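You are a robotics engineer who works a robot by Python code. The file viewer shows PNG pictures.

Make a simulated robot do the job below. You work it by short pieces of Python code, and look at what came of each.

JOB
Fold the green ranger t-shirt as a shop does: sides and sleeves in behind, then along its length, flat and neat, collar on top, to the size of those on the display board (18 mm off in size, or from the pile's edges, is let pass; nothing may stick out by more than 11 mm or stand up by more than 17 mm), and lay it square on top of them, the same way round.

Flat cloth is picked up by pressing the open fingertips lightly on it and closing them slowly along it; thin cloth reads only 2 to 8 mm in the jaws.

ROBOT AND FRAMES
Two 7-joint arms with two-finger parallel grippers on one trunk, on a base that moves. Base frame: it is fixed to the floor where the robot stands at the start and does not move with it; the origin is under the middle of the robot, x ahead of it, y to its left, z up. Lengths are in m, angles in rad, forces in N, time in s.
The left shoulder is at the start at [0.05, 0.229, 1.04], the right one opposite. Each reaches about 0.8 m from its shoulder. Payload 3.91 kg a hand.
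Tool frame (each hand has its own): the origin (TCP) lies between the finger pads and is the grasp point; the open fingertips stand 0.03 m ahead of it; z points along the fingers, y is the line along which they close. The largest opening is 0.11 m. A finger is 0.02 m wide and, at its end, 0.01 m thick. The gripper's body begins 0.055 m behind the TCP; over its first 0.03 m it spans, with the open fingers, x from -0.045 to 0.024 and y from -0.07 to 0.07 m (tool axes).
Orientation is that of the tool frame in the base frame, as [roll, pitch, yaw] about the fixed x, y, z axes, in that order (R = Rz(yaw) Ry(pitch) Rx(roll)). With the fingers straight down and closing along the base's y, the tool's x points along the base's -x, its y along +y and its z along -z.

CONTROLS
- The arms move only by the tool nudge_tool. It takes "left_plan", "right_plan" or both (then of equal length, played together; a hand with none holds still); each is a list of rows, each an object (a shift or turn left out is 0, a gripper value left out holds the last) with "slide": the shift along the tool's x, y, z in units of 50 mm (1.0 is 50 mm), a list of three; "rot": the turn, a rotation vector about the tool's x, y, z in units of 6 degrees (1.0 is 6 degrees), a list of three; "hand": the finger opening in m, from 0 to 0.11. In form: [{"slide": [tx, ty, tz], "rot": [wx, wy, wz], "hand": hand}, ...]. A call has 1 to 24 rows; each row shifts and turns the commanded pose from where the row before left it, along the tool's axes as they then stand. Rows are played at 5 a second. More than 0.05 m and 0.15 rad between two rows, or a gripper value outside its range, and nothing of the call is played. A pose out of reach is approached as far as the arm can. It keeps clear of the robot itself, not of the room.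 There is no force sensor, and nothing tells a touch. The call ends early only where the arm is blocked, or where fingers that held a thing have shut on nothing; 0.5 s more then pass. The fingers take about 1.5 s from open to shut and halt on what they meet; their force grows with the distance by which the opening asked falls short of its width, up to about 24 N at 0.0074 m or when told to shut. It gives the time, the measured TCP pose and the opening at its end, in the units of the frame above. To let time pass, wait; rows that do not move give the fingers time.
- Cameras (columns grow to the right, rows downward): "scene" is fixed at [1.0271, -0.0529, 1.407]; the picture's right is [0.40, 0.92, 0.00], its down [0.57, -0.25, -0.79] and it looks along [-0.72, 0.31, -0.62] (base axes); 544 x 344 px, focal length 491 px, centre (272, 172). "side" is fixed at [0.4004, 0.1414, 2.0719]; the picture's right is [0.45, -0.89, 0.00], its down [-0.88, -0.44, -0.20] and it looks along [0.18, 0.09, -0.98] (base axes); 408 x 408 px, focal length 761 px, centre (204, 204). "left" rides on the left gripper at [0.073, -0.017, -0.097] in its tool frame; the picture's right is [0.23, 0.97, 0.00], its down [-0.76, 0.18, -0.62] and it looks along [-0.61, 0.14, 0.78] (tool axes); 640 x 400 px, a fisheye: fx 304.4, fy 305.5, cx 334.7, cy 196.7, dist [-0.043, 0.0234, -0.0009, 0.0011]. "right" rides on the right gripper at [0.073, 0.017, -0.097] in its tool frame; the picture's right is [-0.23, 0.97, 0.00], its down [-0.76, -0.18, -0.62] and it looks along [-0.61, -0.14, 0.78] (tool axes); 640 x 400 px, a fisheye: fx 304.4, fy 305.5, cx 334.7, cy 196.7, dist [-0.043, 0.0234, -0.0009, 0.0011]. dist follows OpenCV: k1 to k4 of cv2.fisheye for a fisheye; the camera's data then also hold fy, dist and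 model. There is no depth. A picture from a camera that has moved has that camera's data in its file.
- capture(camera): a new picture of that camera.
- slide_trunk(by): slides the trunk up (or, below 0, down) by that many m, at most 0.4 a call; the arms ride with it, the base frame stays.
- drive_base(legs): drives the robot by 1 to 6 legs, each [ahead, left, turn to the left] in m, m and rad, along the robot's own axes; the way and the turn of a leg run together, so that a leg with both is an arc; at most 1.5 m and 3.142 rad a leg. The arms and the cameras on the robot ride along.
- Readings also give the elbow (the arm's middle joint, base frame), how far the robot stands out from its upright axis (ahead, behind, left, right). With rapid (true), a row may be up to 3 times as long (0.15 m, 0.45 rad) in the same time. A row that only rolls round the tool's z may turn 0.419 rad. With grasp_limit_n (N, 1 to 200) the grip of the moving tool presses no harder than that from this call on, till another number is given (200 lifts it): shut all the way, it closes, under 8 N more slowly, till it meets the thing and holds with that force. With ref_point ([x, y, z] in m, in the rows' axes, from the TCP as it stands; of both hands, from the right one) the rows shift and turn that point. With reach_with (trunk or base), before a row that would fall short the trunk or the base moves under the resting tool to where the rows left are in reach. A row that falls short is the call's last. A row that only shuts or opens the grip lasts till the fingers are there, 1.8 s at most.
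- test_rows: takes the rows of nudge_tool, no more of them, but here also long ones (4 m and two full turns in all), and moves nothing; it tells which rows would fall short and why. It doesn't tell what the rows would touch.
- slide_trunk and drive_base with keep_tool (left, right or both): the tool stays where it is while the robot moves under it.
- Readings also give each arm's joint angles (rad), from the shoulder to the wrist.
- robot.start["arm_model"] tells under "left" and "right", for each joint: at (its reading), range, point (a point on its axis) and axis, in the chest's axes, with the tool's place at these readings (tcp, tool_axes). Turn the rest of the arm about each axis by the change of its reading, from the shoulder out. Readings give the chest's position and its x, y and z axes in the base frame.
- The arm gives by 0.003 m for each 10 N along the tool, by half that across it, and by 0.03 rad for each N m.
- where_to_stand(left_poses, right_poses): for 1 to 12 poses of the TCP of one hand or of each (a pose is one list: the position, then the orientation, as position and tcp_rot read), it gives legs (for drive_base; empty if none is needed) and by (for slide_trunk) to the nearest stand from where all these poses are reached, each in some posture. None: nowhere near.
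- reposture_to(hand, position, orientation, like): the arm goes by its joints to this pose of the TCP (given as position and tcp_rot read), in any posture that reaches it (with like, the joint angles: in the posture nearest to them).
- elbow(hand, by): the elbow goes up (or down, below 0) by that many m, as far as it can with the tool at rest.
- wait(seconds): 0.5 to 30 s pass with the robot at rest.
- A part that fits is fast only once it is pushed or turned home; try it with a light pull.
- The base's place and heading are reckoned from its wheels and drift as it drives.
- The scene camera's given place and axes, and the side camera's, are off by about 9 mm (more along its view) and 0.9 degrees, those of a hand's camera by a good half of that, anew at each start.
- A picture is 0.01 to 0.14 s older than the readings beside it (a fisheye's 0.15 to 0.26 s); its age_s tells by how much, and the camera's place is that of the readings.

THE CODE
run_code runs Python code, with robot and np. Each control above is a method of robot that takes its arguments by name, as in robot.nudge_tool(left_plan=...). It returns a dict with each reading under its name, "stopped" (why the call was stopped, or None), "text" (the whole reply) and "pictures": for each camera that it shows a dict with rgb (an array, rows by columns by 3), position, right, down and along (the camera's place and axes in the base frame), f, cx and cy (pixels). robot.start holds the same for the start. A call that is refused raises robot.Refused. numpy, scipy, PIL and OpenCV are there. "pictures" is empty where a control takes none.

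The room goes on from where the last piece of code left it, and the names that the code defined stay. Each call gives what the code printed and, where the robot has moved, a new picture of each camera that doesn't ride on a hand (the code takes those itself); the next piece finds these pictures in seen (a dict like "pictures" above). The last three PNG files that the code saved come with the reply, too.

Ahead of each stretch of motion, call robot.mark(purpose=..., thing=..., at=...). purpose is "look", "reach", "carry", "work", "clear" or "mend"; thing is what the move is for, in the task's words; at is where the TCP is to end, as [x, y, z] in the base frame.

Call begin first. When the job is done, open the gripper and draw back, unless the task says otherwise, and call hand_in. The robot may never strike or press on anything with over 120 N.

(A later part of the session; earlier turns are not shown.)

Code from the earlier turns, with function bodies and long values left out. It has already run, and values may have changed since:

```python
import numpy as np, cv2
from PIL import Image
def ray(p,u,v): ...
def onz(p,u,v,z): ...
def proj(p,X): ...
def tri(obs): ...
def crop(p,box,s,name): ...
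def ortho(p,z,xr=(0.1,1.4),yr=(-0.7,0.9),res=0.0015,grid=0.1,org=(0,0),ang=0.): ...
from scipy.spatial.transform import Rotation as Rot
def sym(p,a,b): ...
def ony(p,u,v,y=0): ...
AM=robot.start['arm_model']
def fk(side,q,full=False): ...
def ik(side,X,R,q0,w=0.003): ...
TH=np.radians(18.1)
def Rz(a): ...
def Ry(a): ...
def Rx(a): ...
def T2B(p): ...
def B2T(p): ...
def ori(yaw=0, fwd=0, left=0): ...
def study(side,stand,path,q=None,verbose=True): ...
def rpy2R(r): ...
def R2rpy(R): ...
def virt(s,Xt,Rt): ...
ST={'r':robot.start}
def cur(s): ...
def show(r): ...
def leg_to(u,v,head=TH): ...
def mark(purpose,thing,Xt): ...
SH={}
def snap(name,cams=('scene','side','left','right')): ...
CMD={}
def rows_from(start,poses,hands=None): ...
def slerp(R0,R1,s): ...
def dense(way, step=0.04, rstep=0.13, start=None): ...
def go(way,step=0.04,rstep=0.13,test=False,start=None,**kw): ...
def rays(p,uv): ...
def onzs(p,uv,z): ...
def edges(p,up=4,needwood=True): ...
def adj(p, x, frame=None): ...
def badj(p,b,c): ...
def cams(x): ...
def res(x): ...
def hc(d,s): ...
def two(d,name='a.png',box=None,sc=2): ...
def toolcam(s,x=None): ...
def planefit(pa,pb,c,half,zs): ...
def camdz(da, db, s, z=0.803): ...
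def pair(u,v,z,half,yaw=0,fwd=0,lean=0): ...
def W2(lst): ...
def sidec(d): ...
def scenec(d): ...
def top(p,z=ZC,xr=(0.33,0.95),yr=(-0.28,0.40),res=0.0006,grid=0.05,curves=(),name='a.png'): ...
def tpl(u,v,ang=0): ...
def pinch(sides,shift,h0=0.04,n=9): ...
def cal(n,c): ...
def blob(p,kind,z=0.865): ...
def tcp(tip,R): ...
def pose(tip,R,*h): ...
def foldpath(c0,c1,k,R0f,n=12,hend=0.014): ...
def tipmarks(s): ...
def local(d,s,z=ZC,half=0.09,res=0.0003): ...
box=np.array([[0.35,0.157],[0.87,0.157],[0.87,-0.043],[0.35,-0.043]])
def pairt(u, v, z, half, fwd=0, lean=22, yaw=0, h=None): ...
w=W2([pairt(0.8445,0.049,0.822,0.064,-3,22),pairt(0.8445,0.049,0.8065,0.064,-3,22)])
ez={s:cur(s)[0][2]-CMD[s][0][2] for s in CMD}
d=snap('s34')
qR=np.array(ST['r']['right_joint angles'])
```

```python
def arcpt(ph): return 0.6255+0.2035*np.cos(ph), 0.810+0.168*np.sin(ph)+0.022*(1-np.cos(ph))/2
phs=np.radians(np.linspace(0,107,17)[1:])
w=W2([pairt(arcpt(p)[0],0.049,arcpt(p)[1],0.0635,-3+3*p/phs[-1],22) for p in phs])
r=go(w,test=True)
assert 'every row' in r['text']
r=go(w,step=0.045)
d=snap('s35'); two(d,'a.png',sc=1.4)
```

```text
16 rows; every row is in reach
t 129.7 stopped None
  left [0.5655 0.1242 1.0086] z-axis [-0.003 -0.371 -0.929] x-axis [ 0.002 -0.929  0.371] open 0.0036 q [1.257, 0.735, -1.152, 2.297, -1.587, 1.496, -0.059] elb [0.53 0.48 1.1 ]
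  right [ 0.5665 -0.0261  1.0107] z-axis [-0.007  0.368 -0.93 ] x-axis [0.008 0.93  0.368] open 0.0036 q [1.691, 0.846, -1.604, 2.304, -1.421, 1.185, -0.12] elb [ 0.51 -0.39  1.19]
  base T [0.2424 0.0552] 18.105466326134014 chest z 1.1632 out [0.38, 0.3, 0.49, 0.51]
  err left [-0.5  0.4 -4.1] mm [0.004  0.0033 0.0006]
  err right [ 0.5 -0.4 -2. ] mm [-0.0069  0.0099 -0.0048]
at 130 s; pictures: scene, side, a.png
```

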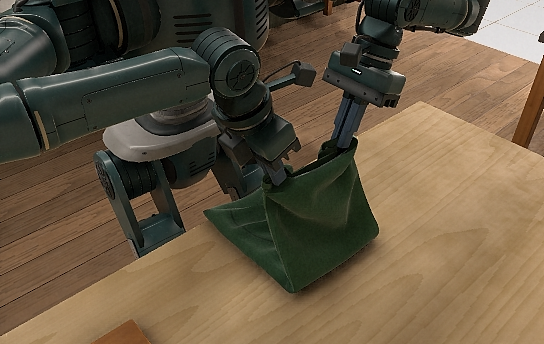

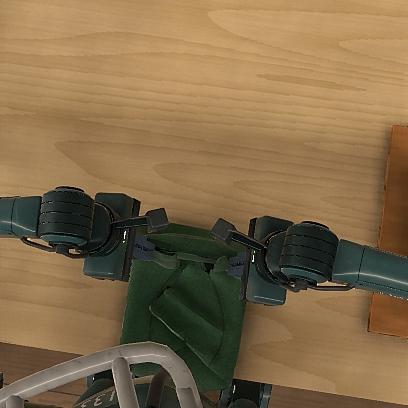

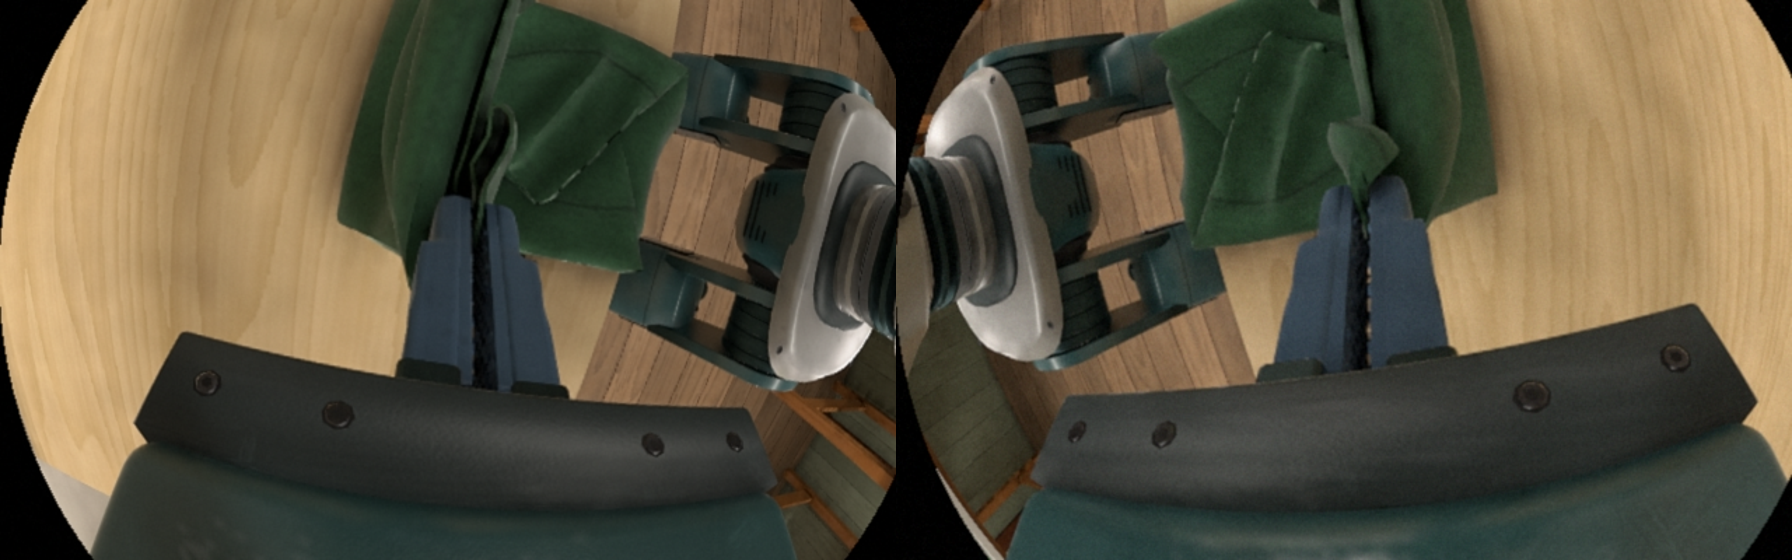

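```python
r=robot.drive_base(legs=[leg_to(-0.04,0.055,ST['r']['robot x, y, heading'][2])],keep_tool='both'); show(r)
assert not r['stopped']
phs=np.radians(np.linspace(107,172,12)[1:])
w=W2([pairt(arcpt(p)[0],0.049,arcpt(p)[1]-0.008*((p-phs[0])/(phs[-1]-phs[0])),0.0645,0,22) for p in phs])
r=go(w,step=0.045)
d=snap('s36'); two(d,'a.png',sc=1.4); _=top(sidec(d),curves=[box],xr=(0.3,0.70),yr=(-0.15,0.25),res=0.0004,name='b.png'); crop(d['scene'],(170,130,400,320),5,'c.png')
```

```text
t 136.3 stopped None
  left [0.5622 0.1206 1.0092] z-axis [-0.003 -0.37  -0.929] x-axis [-0.005 -0.929  0.37 ] open 0.0036 q [1.442, 0.267, -1.182, 0.944, -1.578, 1.555, -0.923] elb [0.31 0.35 1.13]
  right [ 0.563 -0.028  1.011] z-axis [-0.001  0.372 -0.928] x-axis [0.005 0.928 0.372] open 0.0036 q [1.606, 0.328, -1.541, 0.948, -1.255, 1.405, -0.967] elb [ 0.31 -0.26  1.17]
  base T [-0.0389  0.0546] 17.76169164905552 chest z 1.1611 out [0.66, 0.3, 0.36, 0.37]
t 139.0 stopped None
  left [0.4238 0.1247 0.8746] z-axis [-0.002 -0.376 -0.926] x-axis [-0.002 -0.926  0.376] open 0.0036 q [1.094, 0.595, -1.276, 1.676, -1.747, 1.299, -0.581] elb [0.25 0.44 1.04]
  right [ 0.4231 -0.027   0.875 ] z-axis [-0.004  0.372 -0.928] x-axis [-0.003  0.928  0.372] open 0.0036 q [1.412, 0.639, -1.7, 1.682, -1.511, 1.038, -0.59] elb [ 0.26 -0.34  1.12]
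  base T [-0.039   0.0546] 17.76169164905552 chest z 1.1602 out [0.52, 0.3, 0.46, 0.46]
  err left [-0.2 -0.  -0.5] mm [-0.002   0.0015 -0.0027]
  err right [-0.9 -0.2 -0.1] mm [-0.003   0.0024  0.0043]
at 139 s; pictures: scene, side, a.png, b.png, c.png
```

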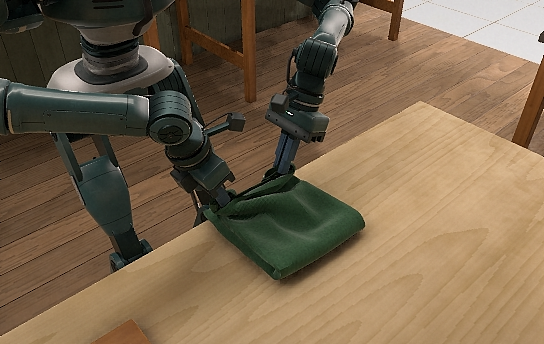

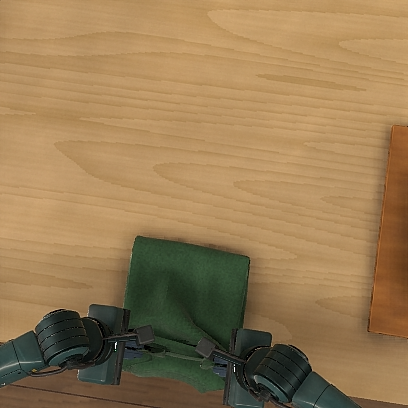

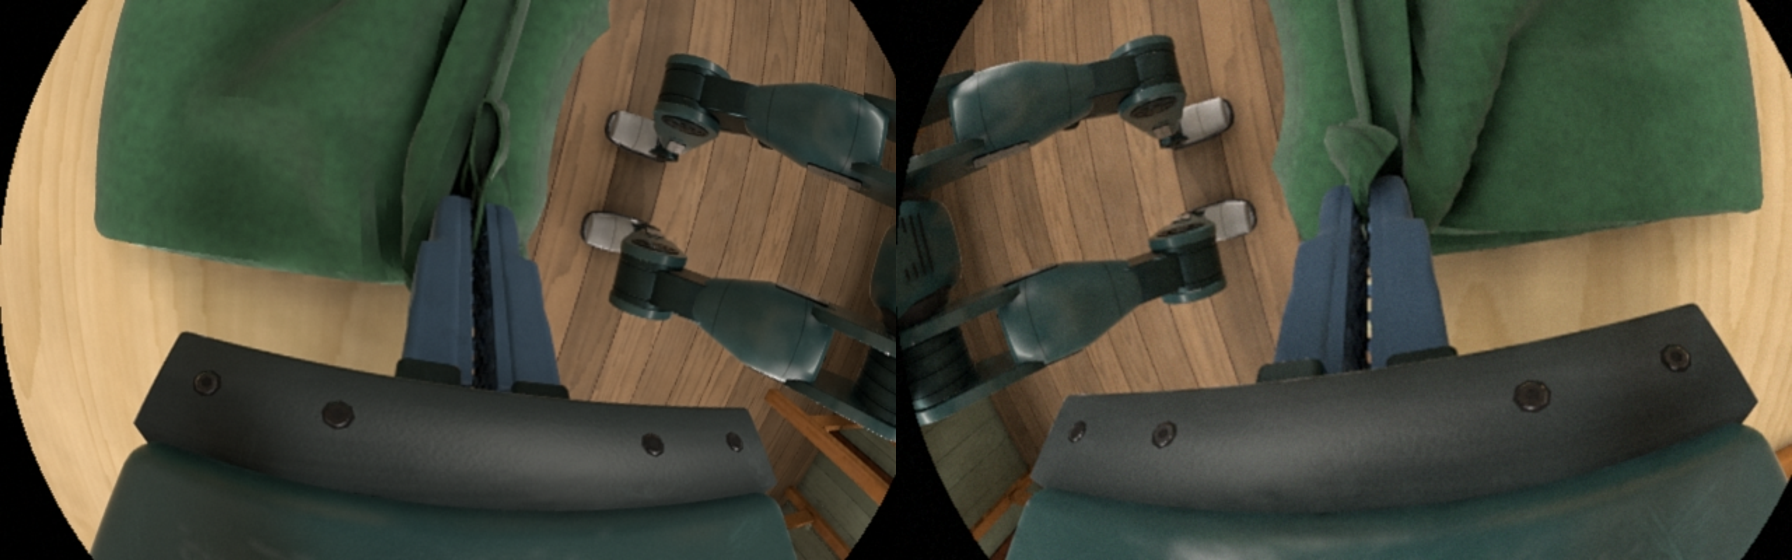

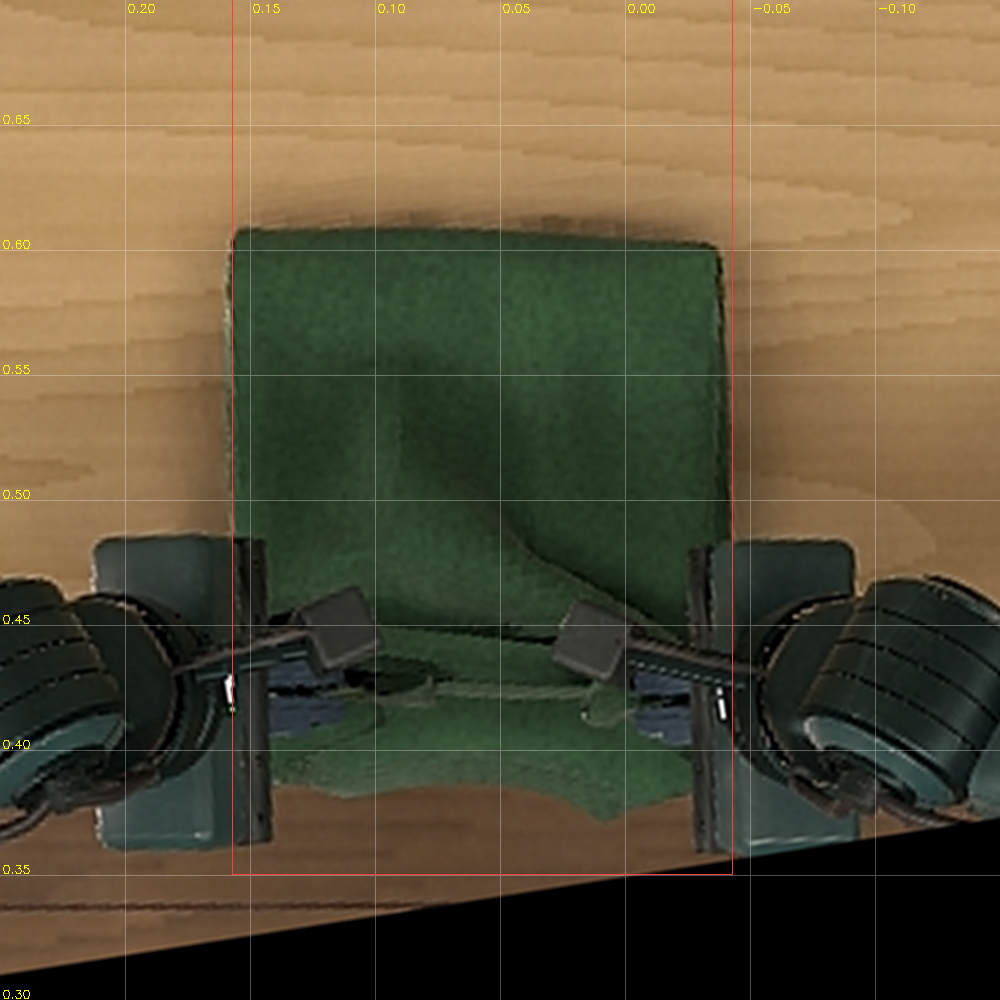

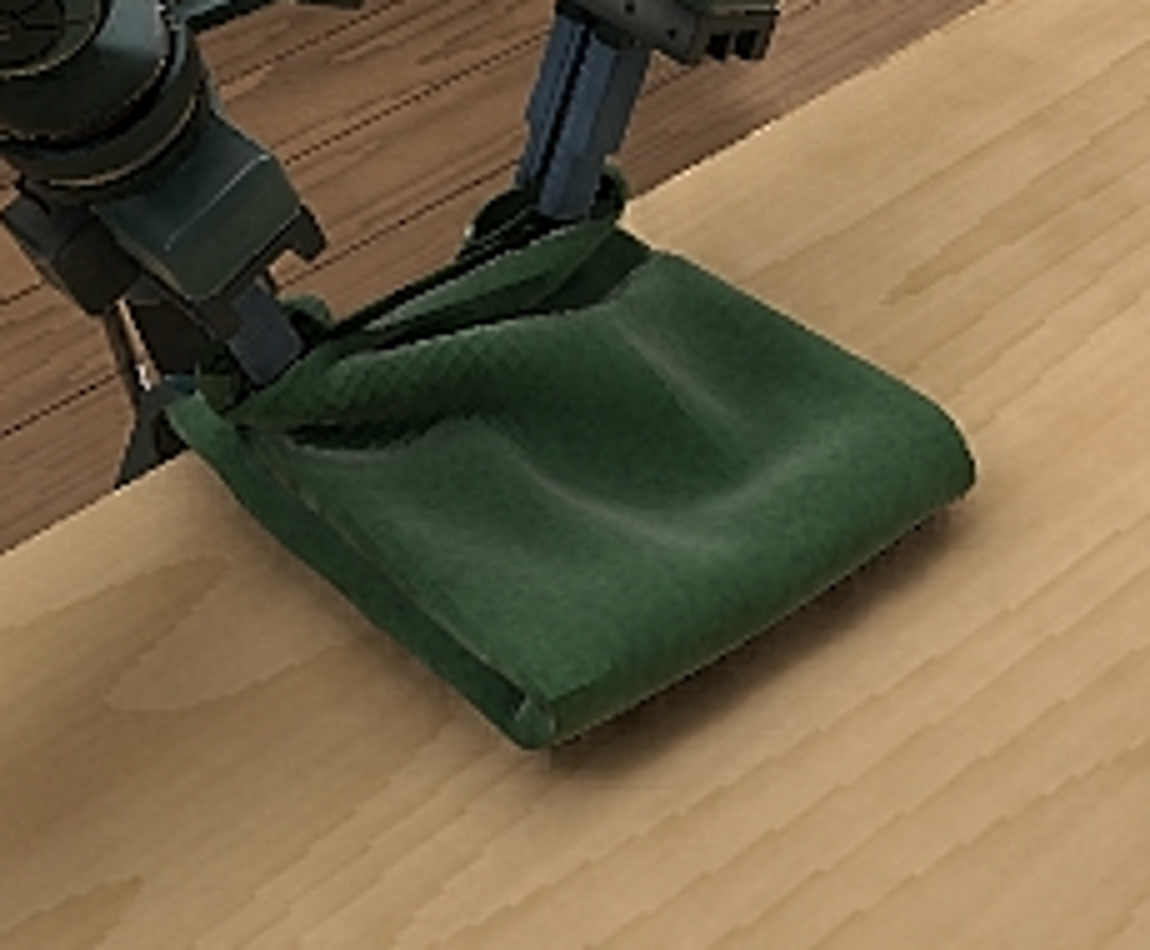

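```python
w=W2([pairt(0.416,0.048,0.836,0.066,3,22),pairt(0.413,0.048,0.826,0.066,6,22)])
r=go(w,step=0.006)
d=snap('s37'); two(d,'a.png',box=(60,0,580,280),sc=1.8); _=top(sidec(d),z=0.82,curves=[box],xr=(0.3,0.70),yr=(-0.15,0.25),res=0.0004,name='b.png'); crop(d['scene'],(190,150,380,290),6,'c.png')
```

```text
t 140.6 stopped None
  left [0.41   0.1256 0.8538] z-axis [ 0.095 -0.372 -0.923] x-axis [-0.04  -0.928  0.37 ] open 0.0036 q [1.038, 0.642, -1.312, 1.787, -1.902, 1.203, -0.52] elb [0.24 0.45 1.03]
  right [ 0.4106 -0.029   0.8541] z-axis [ 0.101  0.377 -0.921] x-axis [-0.038  0.926  0.375] open 0.0036 q [1.377, 0.686, -1.745, 1.792, -1.709, 0.923, -0.483] elb [ 0.25 -0.36  1.11]
  base T [-0.039   0.0546] 17.76169164905552 chest z 1.1603 out [0.5, 0.3, 0.46, 0.48]
  err left [-0.1  0.4  0.1] mm [ 0.0028  0.0011 -0.0014]
  err right [0.5 0.2 0.4] mm [ 0.0024 -0.0034 -0.0023]
at 141 s; pictures: scene, side, a.png, b.png, c.png
```

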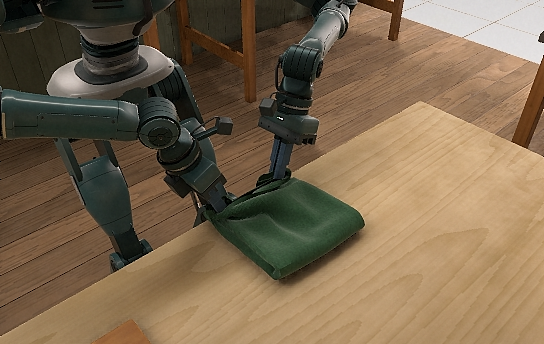

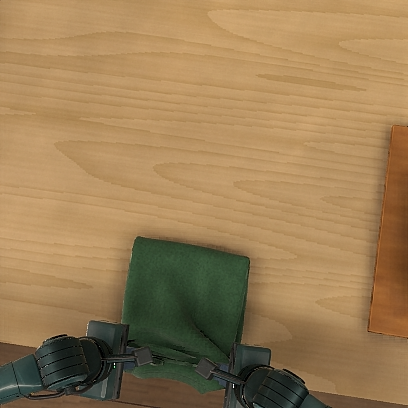

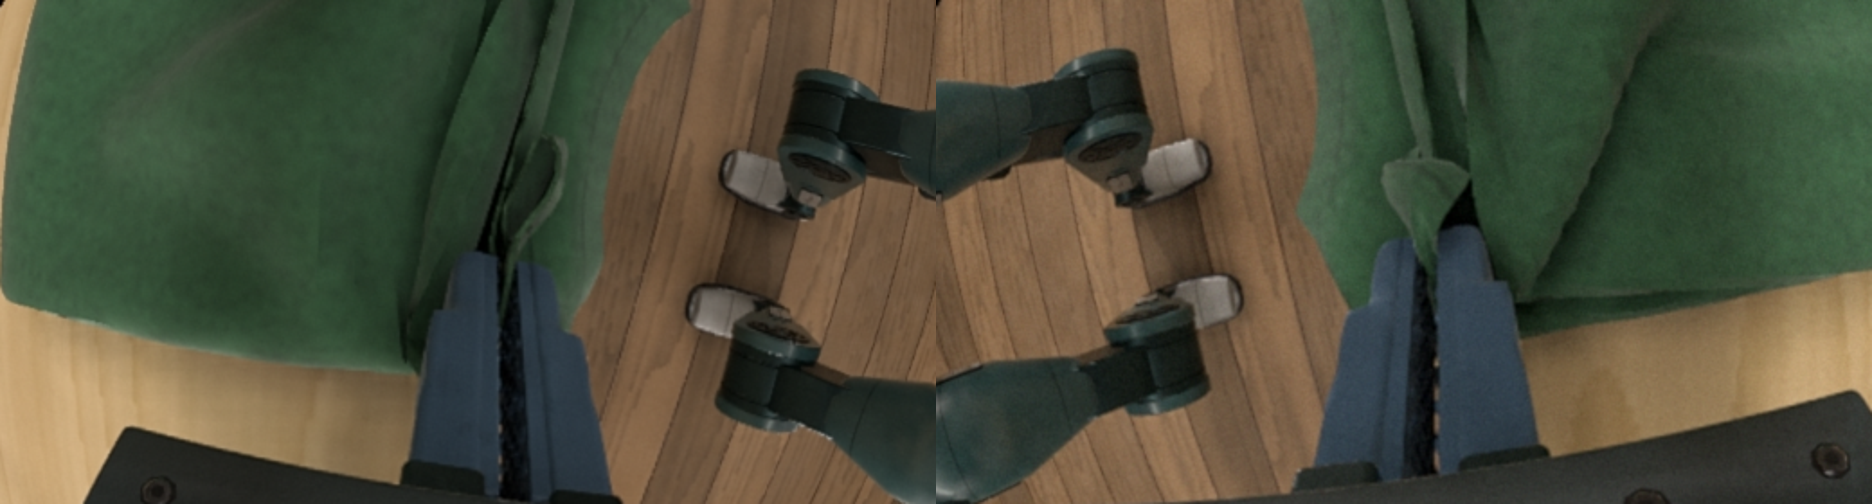

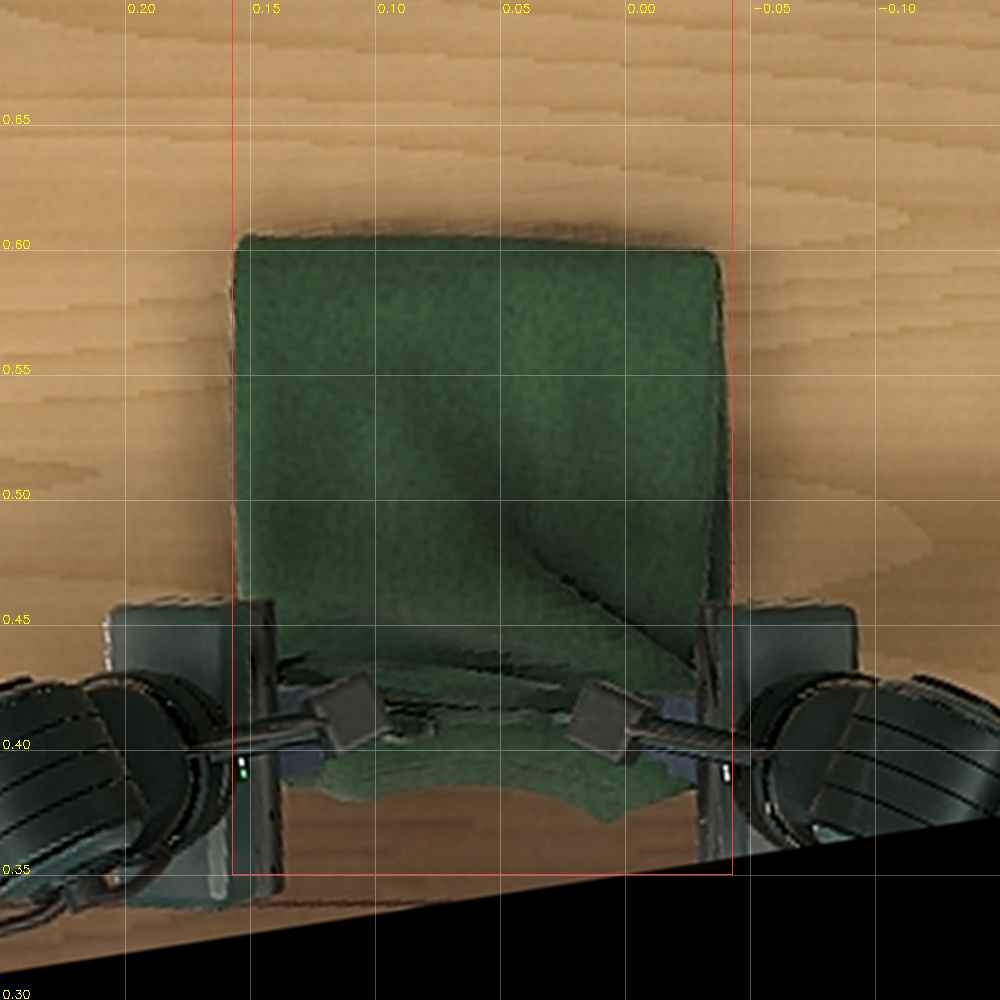

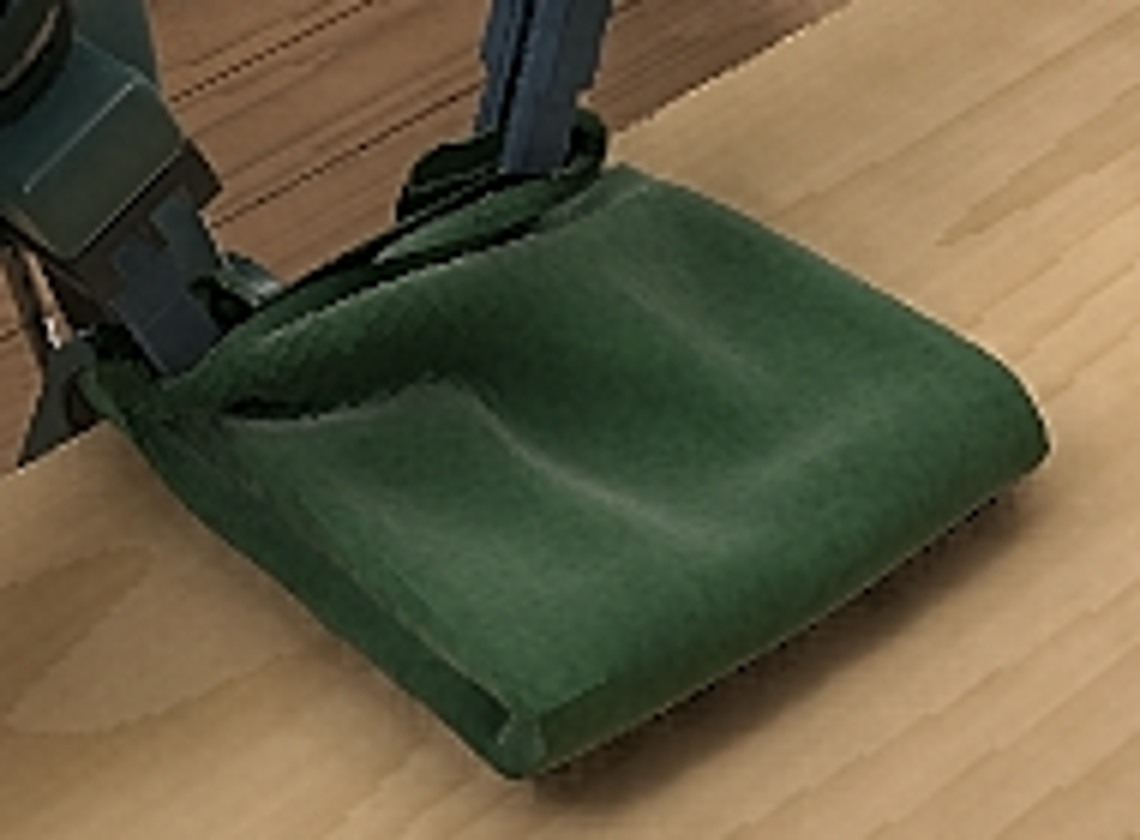

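```python
seq=[pairt(0.409,0.048,0.825,0.066,6,22,h=0.012),pairt(0.404,0.048,0.8245,0.066,6,22,h=0.022),pairt(0.399,0.048,0.824,0.066,6,22,h=0.03),pairt(0.397,0.048,0.824,0.066,6,22,h=0.03),
     pairt(0.352,0.048,0.823,0.066,6,22),pairt(0.348,0.048,0.85,0.066,6,22),pairt(0.39,0.048,0.885,0.066,3,22)]
mark('work','green ranger t-shirt, smooth the hem',seq[4][1][0])
r=go(W2(seq),step=[0.01]*4+[0.009,0.014,0.02])
d=snap('s38'); two(d,'a.png',box=(60,0,580,280),sc=1.8); _=top(sidec(d),z=0.82,curves=[box],xr=(0.3,0.70),yr=(-0.15,0.25),res=0.0004,name='b.png'); crop(d['scene'],(190,150,380,290),6,'c.png')
```

```text
t 144.3 stopped None
  left [0.3889 0.1253 0.9131] z-axis [ 0.051 -0.377 -0.925] x-axis [-0.016 -0.926  0.376] open 0.0302 q [1.114, 0.672, -1.244, 1.902, -1.789, 1.335, -0.429] elb [0.24 0.46 1.05]
  right [ 0.3884 -0.0296  0.9126] z-axis [ 0.047  0.378 -0.925] x-axis [-0.016  0.926  0.377] open 0.0302 q [1.471, 0.737, -1.686, 1.908, -1.583, 1.049, -0.438] elb [ 0.25 -0.37  1.13]
  base T [-0.039   0.0546] 17.76169164905552 chest z 1.1607 out [0.49, 0.3, 0.47, 0.48]
  err left [0.3 0.  0.3] mm [-0.0026 -0.001   0.0045]
  err right [-0.1 -0.4 -0.2] mm [ 0.0035  0.0027 -0.0028]
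at 144 s; pictures: scene, side, a.png, b.png, c.png
```

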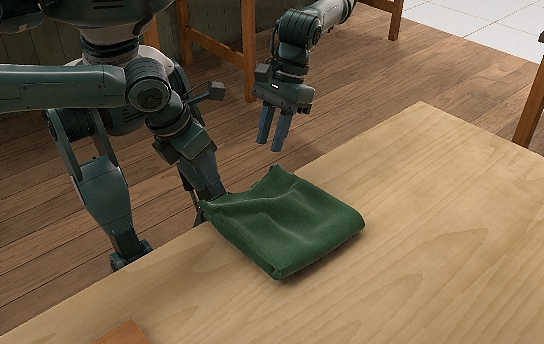

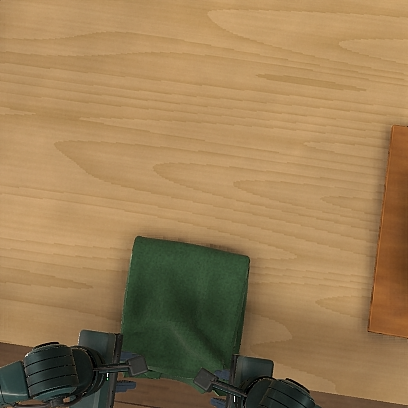

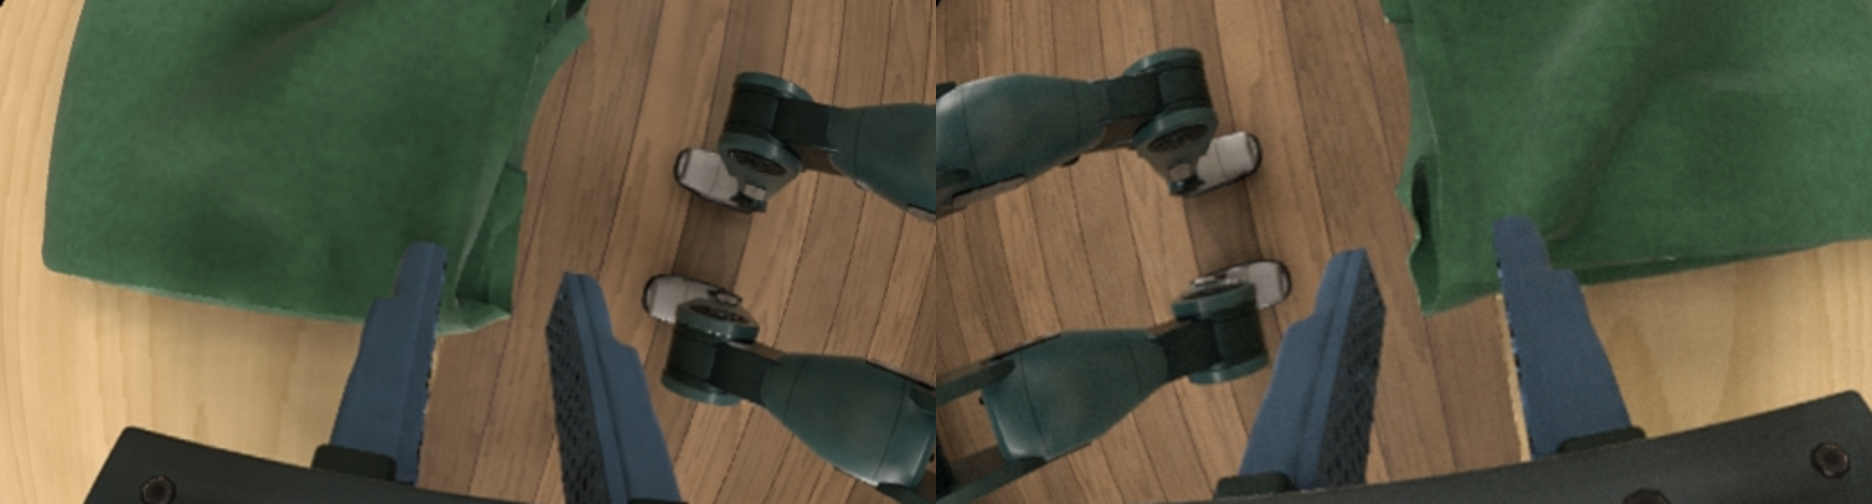

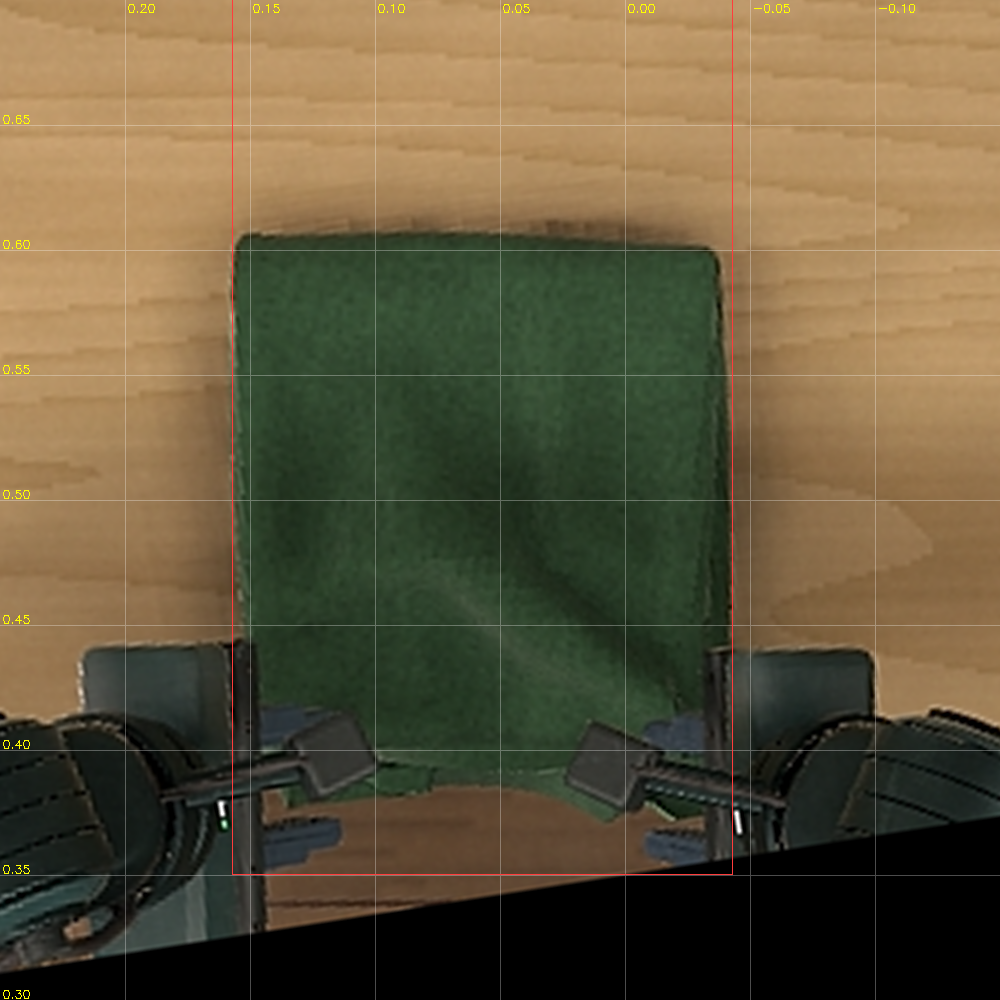

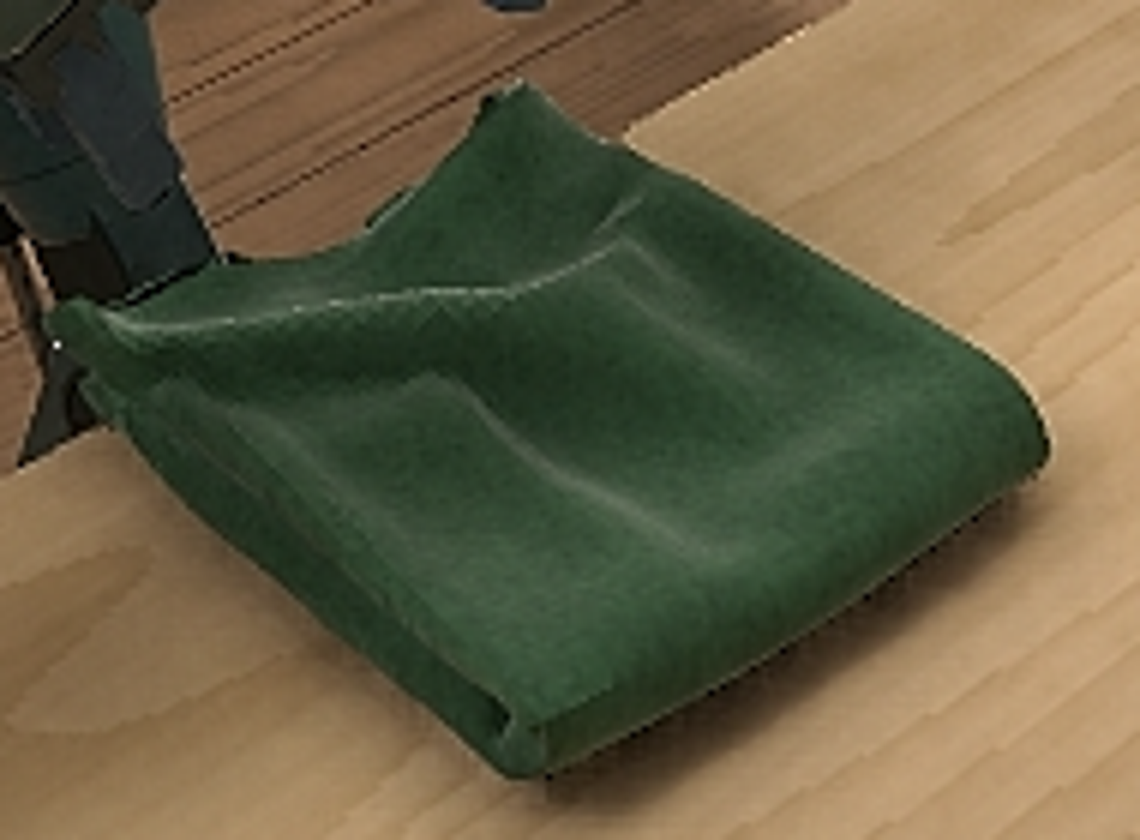

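```python
def sweep(pa,pb,xr,yr,zs,res=0.001,win=7,shift=(0,0),lo=1.0,hi=4.0):
    sc=[]
    pb=dict(pb); pb['position']=pb['position']+T2B((shift[0],shift[1],0))
    for z in zs:
        f=[]
        for p in(pa,pb):
            a=ortho(p,z,xr=xr,yr=yr,res=res,grid=0,ang=TH).astype(np.float32)[...,1]; a=np.log(a+5)
            f.append(cv2.GaussianBlur(a,(0,0),lo)-cv2.GaussianBlur(a,(0,0),hi))
        a,b=f; G=lambda x:cv2.GaussianBlur(x,(0,0),win)
        a=a/np.sqrt(cv2.GaussianBlur(a*a,(0,0),3)+1e-6); b=b/np.sqrt(cv2.GaussianBlur(b*b,(0,0),3)+1e-6)
        sc.append(G(a*b)/np.sqrt(G(a*a)*G(b*b)+1e-12))
    sc=np.array(sc); return np.array(zs)[sc.argmax(0)],sc.max(0)
def heightmap(pa,pb,xr,yr,zs,name='a.png',**kw):
    best=None
    for du in np.arange(-0.006,0.0061,0.0015):
        Z,C=sweep(pa,pb,xr,yr,zs[::2],shift=(du,0),**kw)
        if best is None or C.mean()>best[0]: best=(C.mean(),du)
    Z,C=sweep(pa,pb,xr,yr,zs,shift=(best[1],0),**kw); print('du',best)
    col=cv2.applyColorMap(((Z-zs[0])/(zs[-1]-zs[0])*255).astype(np.uint8),cv2.COLORMAP_JET)[...,::-1].copy(); col[C<0.3]=0
    col=cv2.resize(col,None,fx=4,fy=4,interpolation=cv2.INTER_NEAREST)
    for i in range(10,Z.shape[0],20):
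        for j in range(10,Z.shape[1],20):
            if C[i,j]>0.3: cv2.putText(col,'%d'%round(Z[i,j]*1000),(j*4-14,i*4+4),0,0.45,(0,0,0),1)
    Image.fromarray(col).save(name); return Z,C
d=SH['s38']
Z,C=heightmap(hc(d,'left'),hc(d,'right'),(0.36,0.63),(-0.07,0.17),np.arange(0.798,0.862,0.001))
```

```text
du (np.float32(0.1913789), np.float64(-0.0045000000000000005))
at 144 s; pictures: a.png
```

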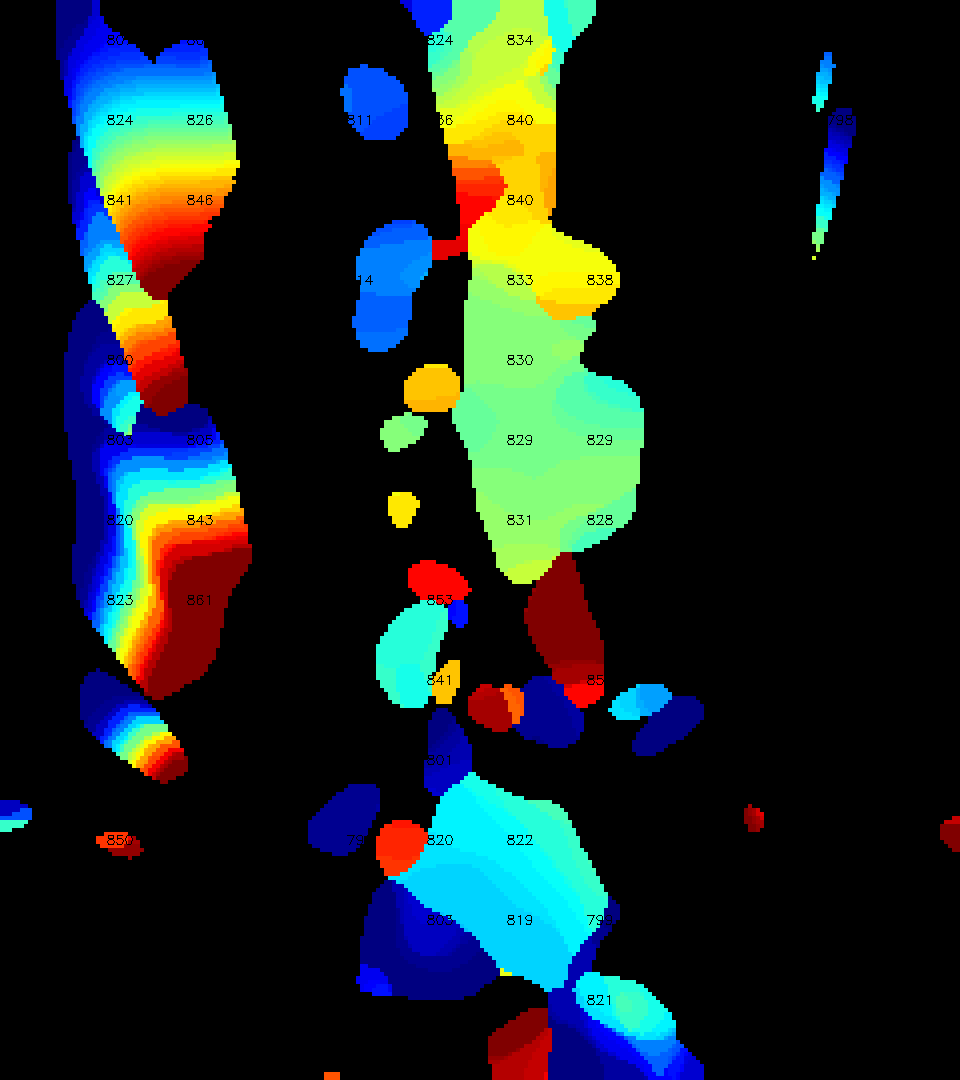

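```python
for fw in (80,70,60):
    seq=[pairt(0.35,0.048,0.86,0.078,fw*0.35,22),pairt(0.335,0.048,0.82,0.08,fw*0.7,22),pairt(0.335,0.048,0.80,0.08,fw,22),pairt(0.41,0.048,0.815,0.08,fw,22),pairt(0.43,0.048,0.88,0.08,fw-15,22),pairt(0.45,0.048,0.98,0.08,35,22),pairt(0.42,0.048,1.08,0.08,20,22),pairt(0.36,0.048,1.17,0.08,15,22)]
    print(fw); go(W2(seq),test=True)
```

```text
80
28 rows; left hand would fall short: row 2, 3, 4, 5, 6 (row 2: joint 5 at its end (1 is at the shoulder); short by 0.035 m and 0.314 rad; another posture of the arm reaches the last pose; with reach_with the robot looks for a place from which the rows are in reach)
right hand would fall short: row 2, 3, 4, 5, 6 (row 2: joint 5 at its end (1 is at the shoulder); short by 0.034 m and 0.297 rad; another posture of the arm reaches the last pose; with reach_with the robot looks for a place from which the rows are in reach)
70
24 rows; left hand would fall short: row 2, 3, 4, 5 (row 2: joint 5 at its end (1 is at the shoulder); short by 0.025 m and 0.192 rad; another posture of the arm reaches the last pose; with reach_with the robot looks for a place from which the rows are in reach)
right hand would fall short: row 2, 3, 4, 5 (row 2: joint 5 at its end (1 is at the shoulder); short by 0.023 m and 0.175 rad; another posture of the arm reaches the last pose; with reach_with the robot looks for a place from which the rows are in reach)
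60
23 rows; left hand would fall short: row 2, 3, 4, 5 (row 2: joint 5 at its end (1 is at the shoulder); short by 0.014 m and 0.105 rad; another posture of the arm reaches the last pose; with reach_with the robot looks for a place from which the rows are in reach)
right hand would fall short: row 2, 3, 4, 5 (row 2: joint 5 at its end (1 is at the shoulder); short by 0.014 m and 0.105 rad; another posture of the arm reaches the last pose; with reach_with the robot looks for a place from which the rows are in reach)
at 144 s; pictures: scene, side
```

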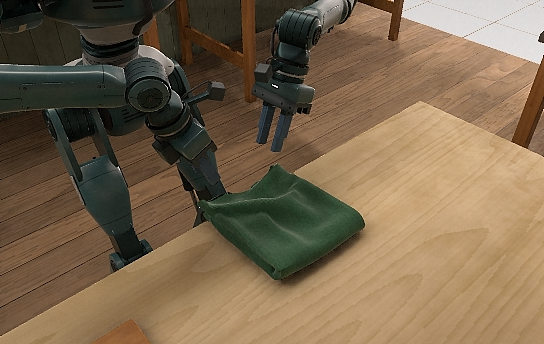

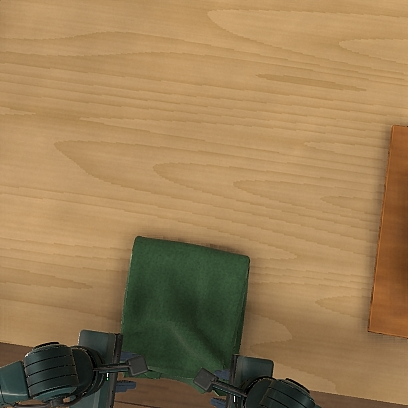

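```python
def jac(side,q):
    X,R=fk(side,q); J=np.zeros((6,7))
    for i in range(7):
        dq=np.zeros(7);dq[i]=1e-5; X1,R1=fk(side,q+dq); J[:3,i]=(X1-X)/1e-5; J[3:,i]=Rot.from_matrix(R1@R.T).as_rotvec()/1e-5
    return X,R,J
def track(side,q,stand,path,verbose=True):
    x0,r0=fk(side,q); prev=(x0+stand,r0); rg=np.array(AM[side]['range']); worst=9
    for X,R in path:
        for s in np.linspace(0,1,13)[1:]:
            Xi=prev[0]+(X-prev[0])*s-stand; Ri=slerp(prev[1],R,s)
            for _ in range(3):
                x,r,J=jac(side,q); e=np.r_[Xi-x,Rot.from_matrix(Ri@r.T).as_rotvec()]; q=q+J.T@np.linalg.solve(J@J.T+1e-5*np.eye(6),e)
            worst=min(worst,np.min(np.minimum(q-rg[:,0],rg[:,1]-q)))
        prev=(X,R)
        if verbose: print('  ',np.round(X,3),np.round(q,2),'elb',np.round(fk(side,q,True)[2][3]+stand,2))
    return q,worst
def swivel(side,q,dz):
    z0=fk(side,q,True)[2][3][2]; X0_,R0_=fk(side,q)
    for _ in range(200):
        x,r,J=jac(side,q); n=np.linalg.svd(J)[2][-1]; z=fk(side,q,True)[2][3][2]
        if abs(z-z0-dz)<0.003: break
        g=fk(side,q+1e-3*n,True)[2][3][2]-z; q=q+0.02*n*np.sign(g*(z0+dz-z))
        x,r,J=jac(side,q); q=q+np.linalg.pinv(J)@np.r_[X0_-x,Rot.from_matrix(R0_@r.T).as_rotvec()]
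    return q
def gripseq(fw,ln): return [pairt(0.35,0.048,0.86,0.078,fw*0.35,ln),pairt(0.335,0.048,0.82,0.08,fw*0.7,ln),pairt(0.335,0.048,0.80,0.08,fw,ln),pairt(0.41,0.048,0.815,0.08,fw,ln),pairt(0.43,0.048,0.88,0.08,fw-15,ln),pairt(0.45,0.048,0.98,0.08,35,ln),pairt(0.42,0.048,1.05,0.08,25,ln)]
for s,i in(('left',0),('right',1)):
    q0=np.array(ST['r'][s+'_joint angles']); P0=cur(s)
    for zt in(1.16,1.08,1.0):
      for ub in (-0.04,-0.10):
        st=np.array([ub,0.0546,zt]); 
        q=q0.copy()
        # body moves under the resting tool
        q,_=track(s,q,st,[P0],False)
        out=[]
        for de in(0,-0.08,-0.15):
            q1=swivel(s,q,de) if de else q
            out.append([round(track(s,q1,st,[p[i][:2] for p in gripseq(fw,ln)],False)[1],2) for fw,ln in[(75,22),(60,22),(75,35)]])
        print(s,zt,ub,[[float(a) for a in o] for o in out])
```

```text
left 1.16 -0.04 [[-1.31, -0.85, -1.41], [-1.36, -0.79, -0.65], [-0.92, -0.55, 0.05]]
left 1.16 -0.1 [[-1.2, -0.69, -0.92], [-1.11, -0.57, -0.26], [-0.24, -0.17, -0.06]]
left 1.08 -0.04 [[-1.1, -0.63, -1.08], [-1.09, -0.6, -0.61], [-0.91, -0.49, -0.13]]
left 1.08 -0.1 [[-0.95, -0.46, -0.78], [-0.87, -0.39, -0.25], [-0.34, -0.27, -0.23]]
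left 1.0 -0.04 [[-0.85, -0.34, -0.75], [-0.84, -0.34, -0.4], [-0.7, -0.42, -0.41]]
left 1.0 -0.1 [[-0.68, -0.19, -0.52], [-0.62, -0.17, -0.1], [-0.37, -0.38, -0.37]]
right 1.16 -0.04 [[-1.26, -0.87, -1.53], [-1.34, -0.86, -1.42], [-1.37, -0.79, -0.65]]
right 1.16 -0.1 [[-1.18, -0.74, -1.38], [-1.22, -0.68, -0.82], [-1.08, -0.54, -0.2]]
right 1.08 -0.04 [[-1.09, -0.65, -1.22], [-1.12, -0.63, -1.1], [-1.1, -0.59, -0.64]]
right 1.08 -0.1 [[-0.96, -0.5, -1.05], [-0.96, -0.45, -0.73], [-0.85, -0.37, -0.2]]
right 1.0 -0.04 [[-0.85, -0.35, -0.91], [-0.86, -0.33, -0.77], [-0.83, -0.31, -0.38]]
right 1.0 -0.1 [[-0.71, -0.21, -0.72], [-0.68, -0.17, -0.47], [-0.59, -0.14, -0.04]]
at 144 s; pictures: none, as the robot has not moved
```

```python
def gripseq(fw,ln): return [pairt(0.35,0.048,0.86,0.078,fw*0.35,(22+2*ln)/3),pairt(0.345,0.048,0.82,0.08,fw*0.7,ln),pairt(0.345,0.048,0.80,0.08,fw,ln),pairt(0.41,0.048,0.815,0.08,fw,ln),pairt(0.43,0.048,0.88,0.08,fw-20,ln),pairt(0.43,0.048,0.98,0.08,30,ln),pairt(0.42,0.048,1.05,0.08,20,ln)]
for s,i in(('left',0),('right',1)):
    q0=np.array(ST['r'][s+'_joint angles']); P0=cur(s)
    for zt in(1.16,1.04,0.95):
      for ub in (-0.04,-0.14,-0.24):
        st=np.array([ub,0.0546,zt]); q,_=track(s,q0.copy(),st,[(P0[0]+[max(-0.1,ub+0.04)*0.5,0,0],P0[1])],False)
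        print(s,zt,ub,[float(round(track(s,q,st,[p[i][:2] for p in gripseq(fw,ln)],False)[1],2)) for fw,ln in[(75,22),(75,35),(75,45),(60,22),(60,35),(60,45),(45,22),(45,35)]])
```

```text
left 1.16 -0.04 [-1.29, -1.41, -0.66, -0.82, -0.73, -0.29, -0.33, -0.19]
left 1.16 -0.14 [-1.12, -0.68, -0.46, -0.56, -0.24, 0.42, -0.06, 0.23]
left 1.16 -0.24 [-0.91, -0.07, 0.11, -0.31, 0.26, 0.68, 0.2, 0.66]
left 1.04 -0.04 [-0.95, -0.9, -0.6, -0.47, -0.36, -0.11, -0.0, 0.04]
left 1.04 -0.14 [-0.71, -0.47, 0.05, -0.22, 0.0, 0.41, 0.24, 0.38]
left 1.04 -0.24 [-0.52, -0.06, -0.54, -0.02, 0.34, 0.48, 0.43, 0.48]
left 0.95 -0.04 [-0.61, -0.49, -0.26, -0.16, -0.12, -0.05, -0.08, -0.06]
left 0.95 -0.14 [-0.39, -0.18, 0.21, 0.09, 0.22, 0.3, 0.24, 0.3]
left 0.95 -0.24 [-0.24, 0.1, 0.28, 0.05, 0.1, 0.28, 0.05, 0.1]
right 1.16 -0.04 [-1.25, -1.5, -1.17, -0.85, -0.95, -0.66, -0.38, -0.37]
right 1.16 -0.14 [-1.12, -1.11, -0.37, -0.63, -0.49, -0.42, -0.12, 0.08]
right 1.16 -0.24 [-1.04, -0.58, 0.07, -0.41, -0.63, 0.63, 0.17, 0.63]
right 1.04 -0.04 [-0.96, -1.05, -1.09, -0.49, -0.51, -0.43, -0.02, 0.04]
right 1.04 -0.14 [-0.75, -0.74, -0.52, -0.26, -0.17, -0.56, 0.24, 0.37]
right 1.04 -0.24 [-0.6, -0.74, -0.49, -0.07, 0.21, 0.68, 0.47, 0.65]
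right 0.95 -0.04 [-0.61, -0.64, -0.62, -0.18, -0.13, -0.05, -0.09, -0.06]
right 0.95 -0.14 [-0.43, -0.37, -0.09, 0.07, 0.18, 0.3, 0.25, 0.3]
right 0.95 -0.24 [-0.3, -0.08, -0.56, -0.01, 0.15, 0.27, -0.01, 0.15]
at 144 s; pictures: none, as the robot has not moved
```

```python
mark('reach','folded t-shirt, collar end',(0.33,-0.04,0.83))
r=robot.drive_base(legs=[leg_to(-0.22,0.055,ST['r']['robot x, y, heading'][2])]); show(r)
for fw,ln in[(60,30),(55,28),(50,25)]:
    seq=[pairt(0.28,0.048,0.85,0.078,fw*0.5,ln),pairt(0.345,0.048,0.81,0.08,fw,ln),pairt(0.38,0.048,0.78,0.08,fw,ln),pairt(0.41,0.048,0.815,0.08,fw,ln),pairt(0.43,0.048,0.88,0.08,fw-10,ln),pairt(0.43,0.048,0.98,0.08,30,ln),pairt(0.40,0.048,1.08,0.08,20,ln),pairt(0.32,0.048,1.17,0.08,15,ln)]
    print(fw,ln); go(W2(seq),test=True)
```

```text
t 146.1 stopped None
  left [0.2065 0.1252 0.9131] z-axis [ 0.052 -0.376 -0.925] x-axis [-0.018 -0.927  0.376] open 0.0302 q [1.112, 0.672, -1.246, 1.904, -1.791, 1.333, -0.428] elb [0.06 0.46 1.05]
  right [ 0.2063 -0.0298  0.9127] z-axis [ 0.049  0.379 -0.924] x-axis [-0.016  0.926  0.378] open 0.0302 q [1.471, 0.737, -1.686, 1.908, -1.587, 1.047, -0.436] elb [ 0.07 -0.37  1.14]
  base T [-0.2221  0.056 ] 17.76169164905552 chest z 1.1608 out [0.49, 0.3, 0.47, 0.48]
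60 30
24 rows; every row is in reach
55 28
23 rows; every row is in reach
50 25
22 rows; every row is in reach
at 146 s; pictures: scene, side
```

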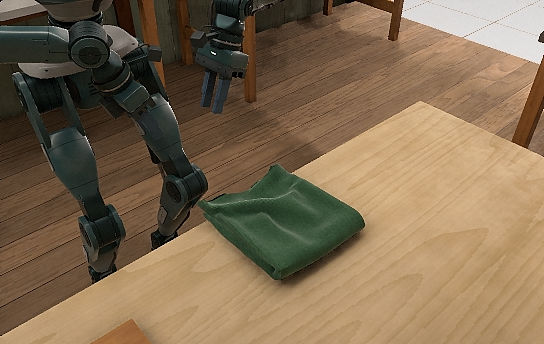

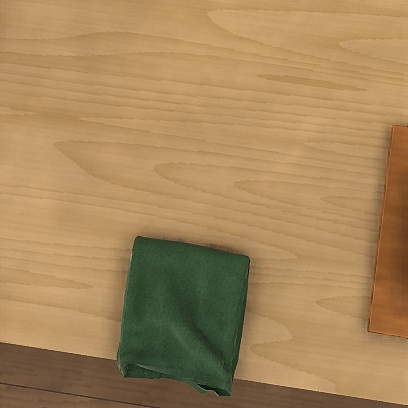

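```python
FW,LN=60,27
seq=[pairt(0.27,0.048,0.85,0.078,32,LN,h=0.07),pairt(0.32,0.048,0.82,0.08,FW,LN,h=0.07)]
r=go(W2(seq+[pairt(0.40,0.048,0.80,0.08,FW,LN),pairt(0.43,0.048,0.88,0.08,50,LN),pairt(0.43,0.048,0.98,0.08,30,LN),pairt(0.40,0.048,1.08,0.08,20,LN)]),test=True)
assert 'every row' in r['text']
r=go(W2(seq),step=0.03,rstep=0.12)
d=snap('s39'); crop(d['left'],(0,0,640,300),2,'a.png'); crop(d['right'],(0,0,640,300),2,'b.png'); _=top(sidec(d),z=0.815,curves=[box],xr=(0.3,0.70),yr=(-0.15,0.25),res=0.0004,name='c.png')
```

```text
20 rows; every row is in reach
t 149.3 stopped None
  left [0.2972 0.1415 0.8334] z-axis [ 0.77  -0.454 -0.448] x-axis [-0.393 -0.891  0.228] open 0.0702 q [0.239, 0.443, -0.621, 1.81, -2.85, 0.641, -1.077] elb [-0.09  0.41  0.89]
  right [ 0.2965 -0.0458  0.8333] z-axis [ 0.77   0.455 -0.448] x-axis [-0.395  0.891  0.225] open 0.0702 q [0.297, 0.543, -0.709, 1.812, -2.848, 0.593, -0.969] elb [-0.08 -0.32  0.91]
  base T [-0.2244  0.0576] 17.76169164905552 chest z 1.1608 out [0.57, 0.3, 0.42, 0.45]
  err left [ 0.3 -0.1  0. ] mm [ 0.0003  0.0032 -0.0002]
  err right [-0.4 -0.1 -0.1] mm [-0.003   0.0019  0.0024]
at 149 s; pictures: scene, side, a.png, b.png, c.png
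```

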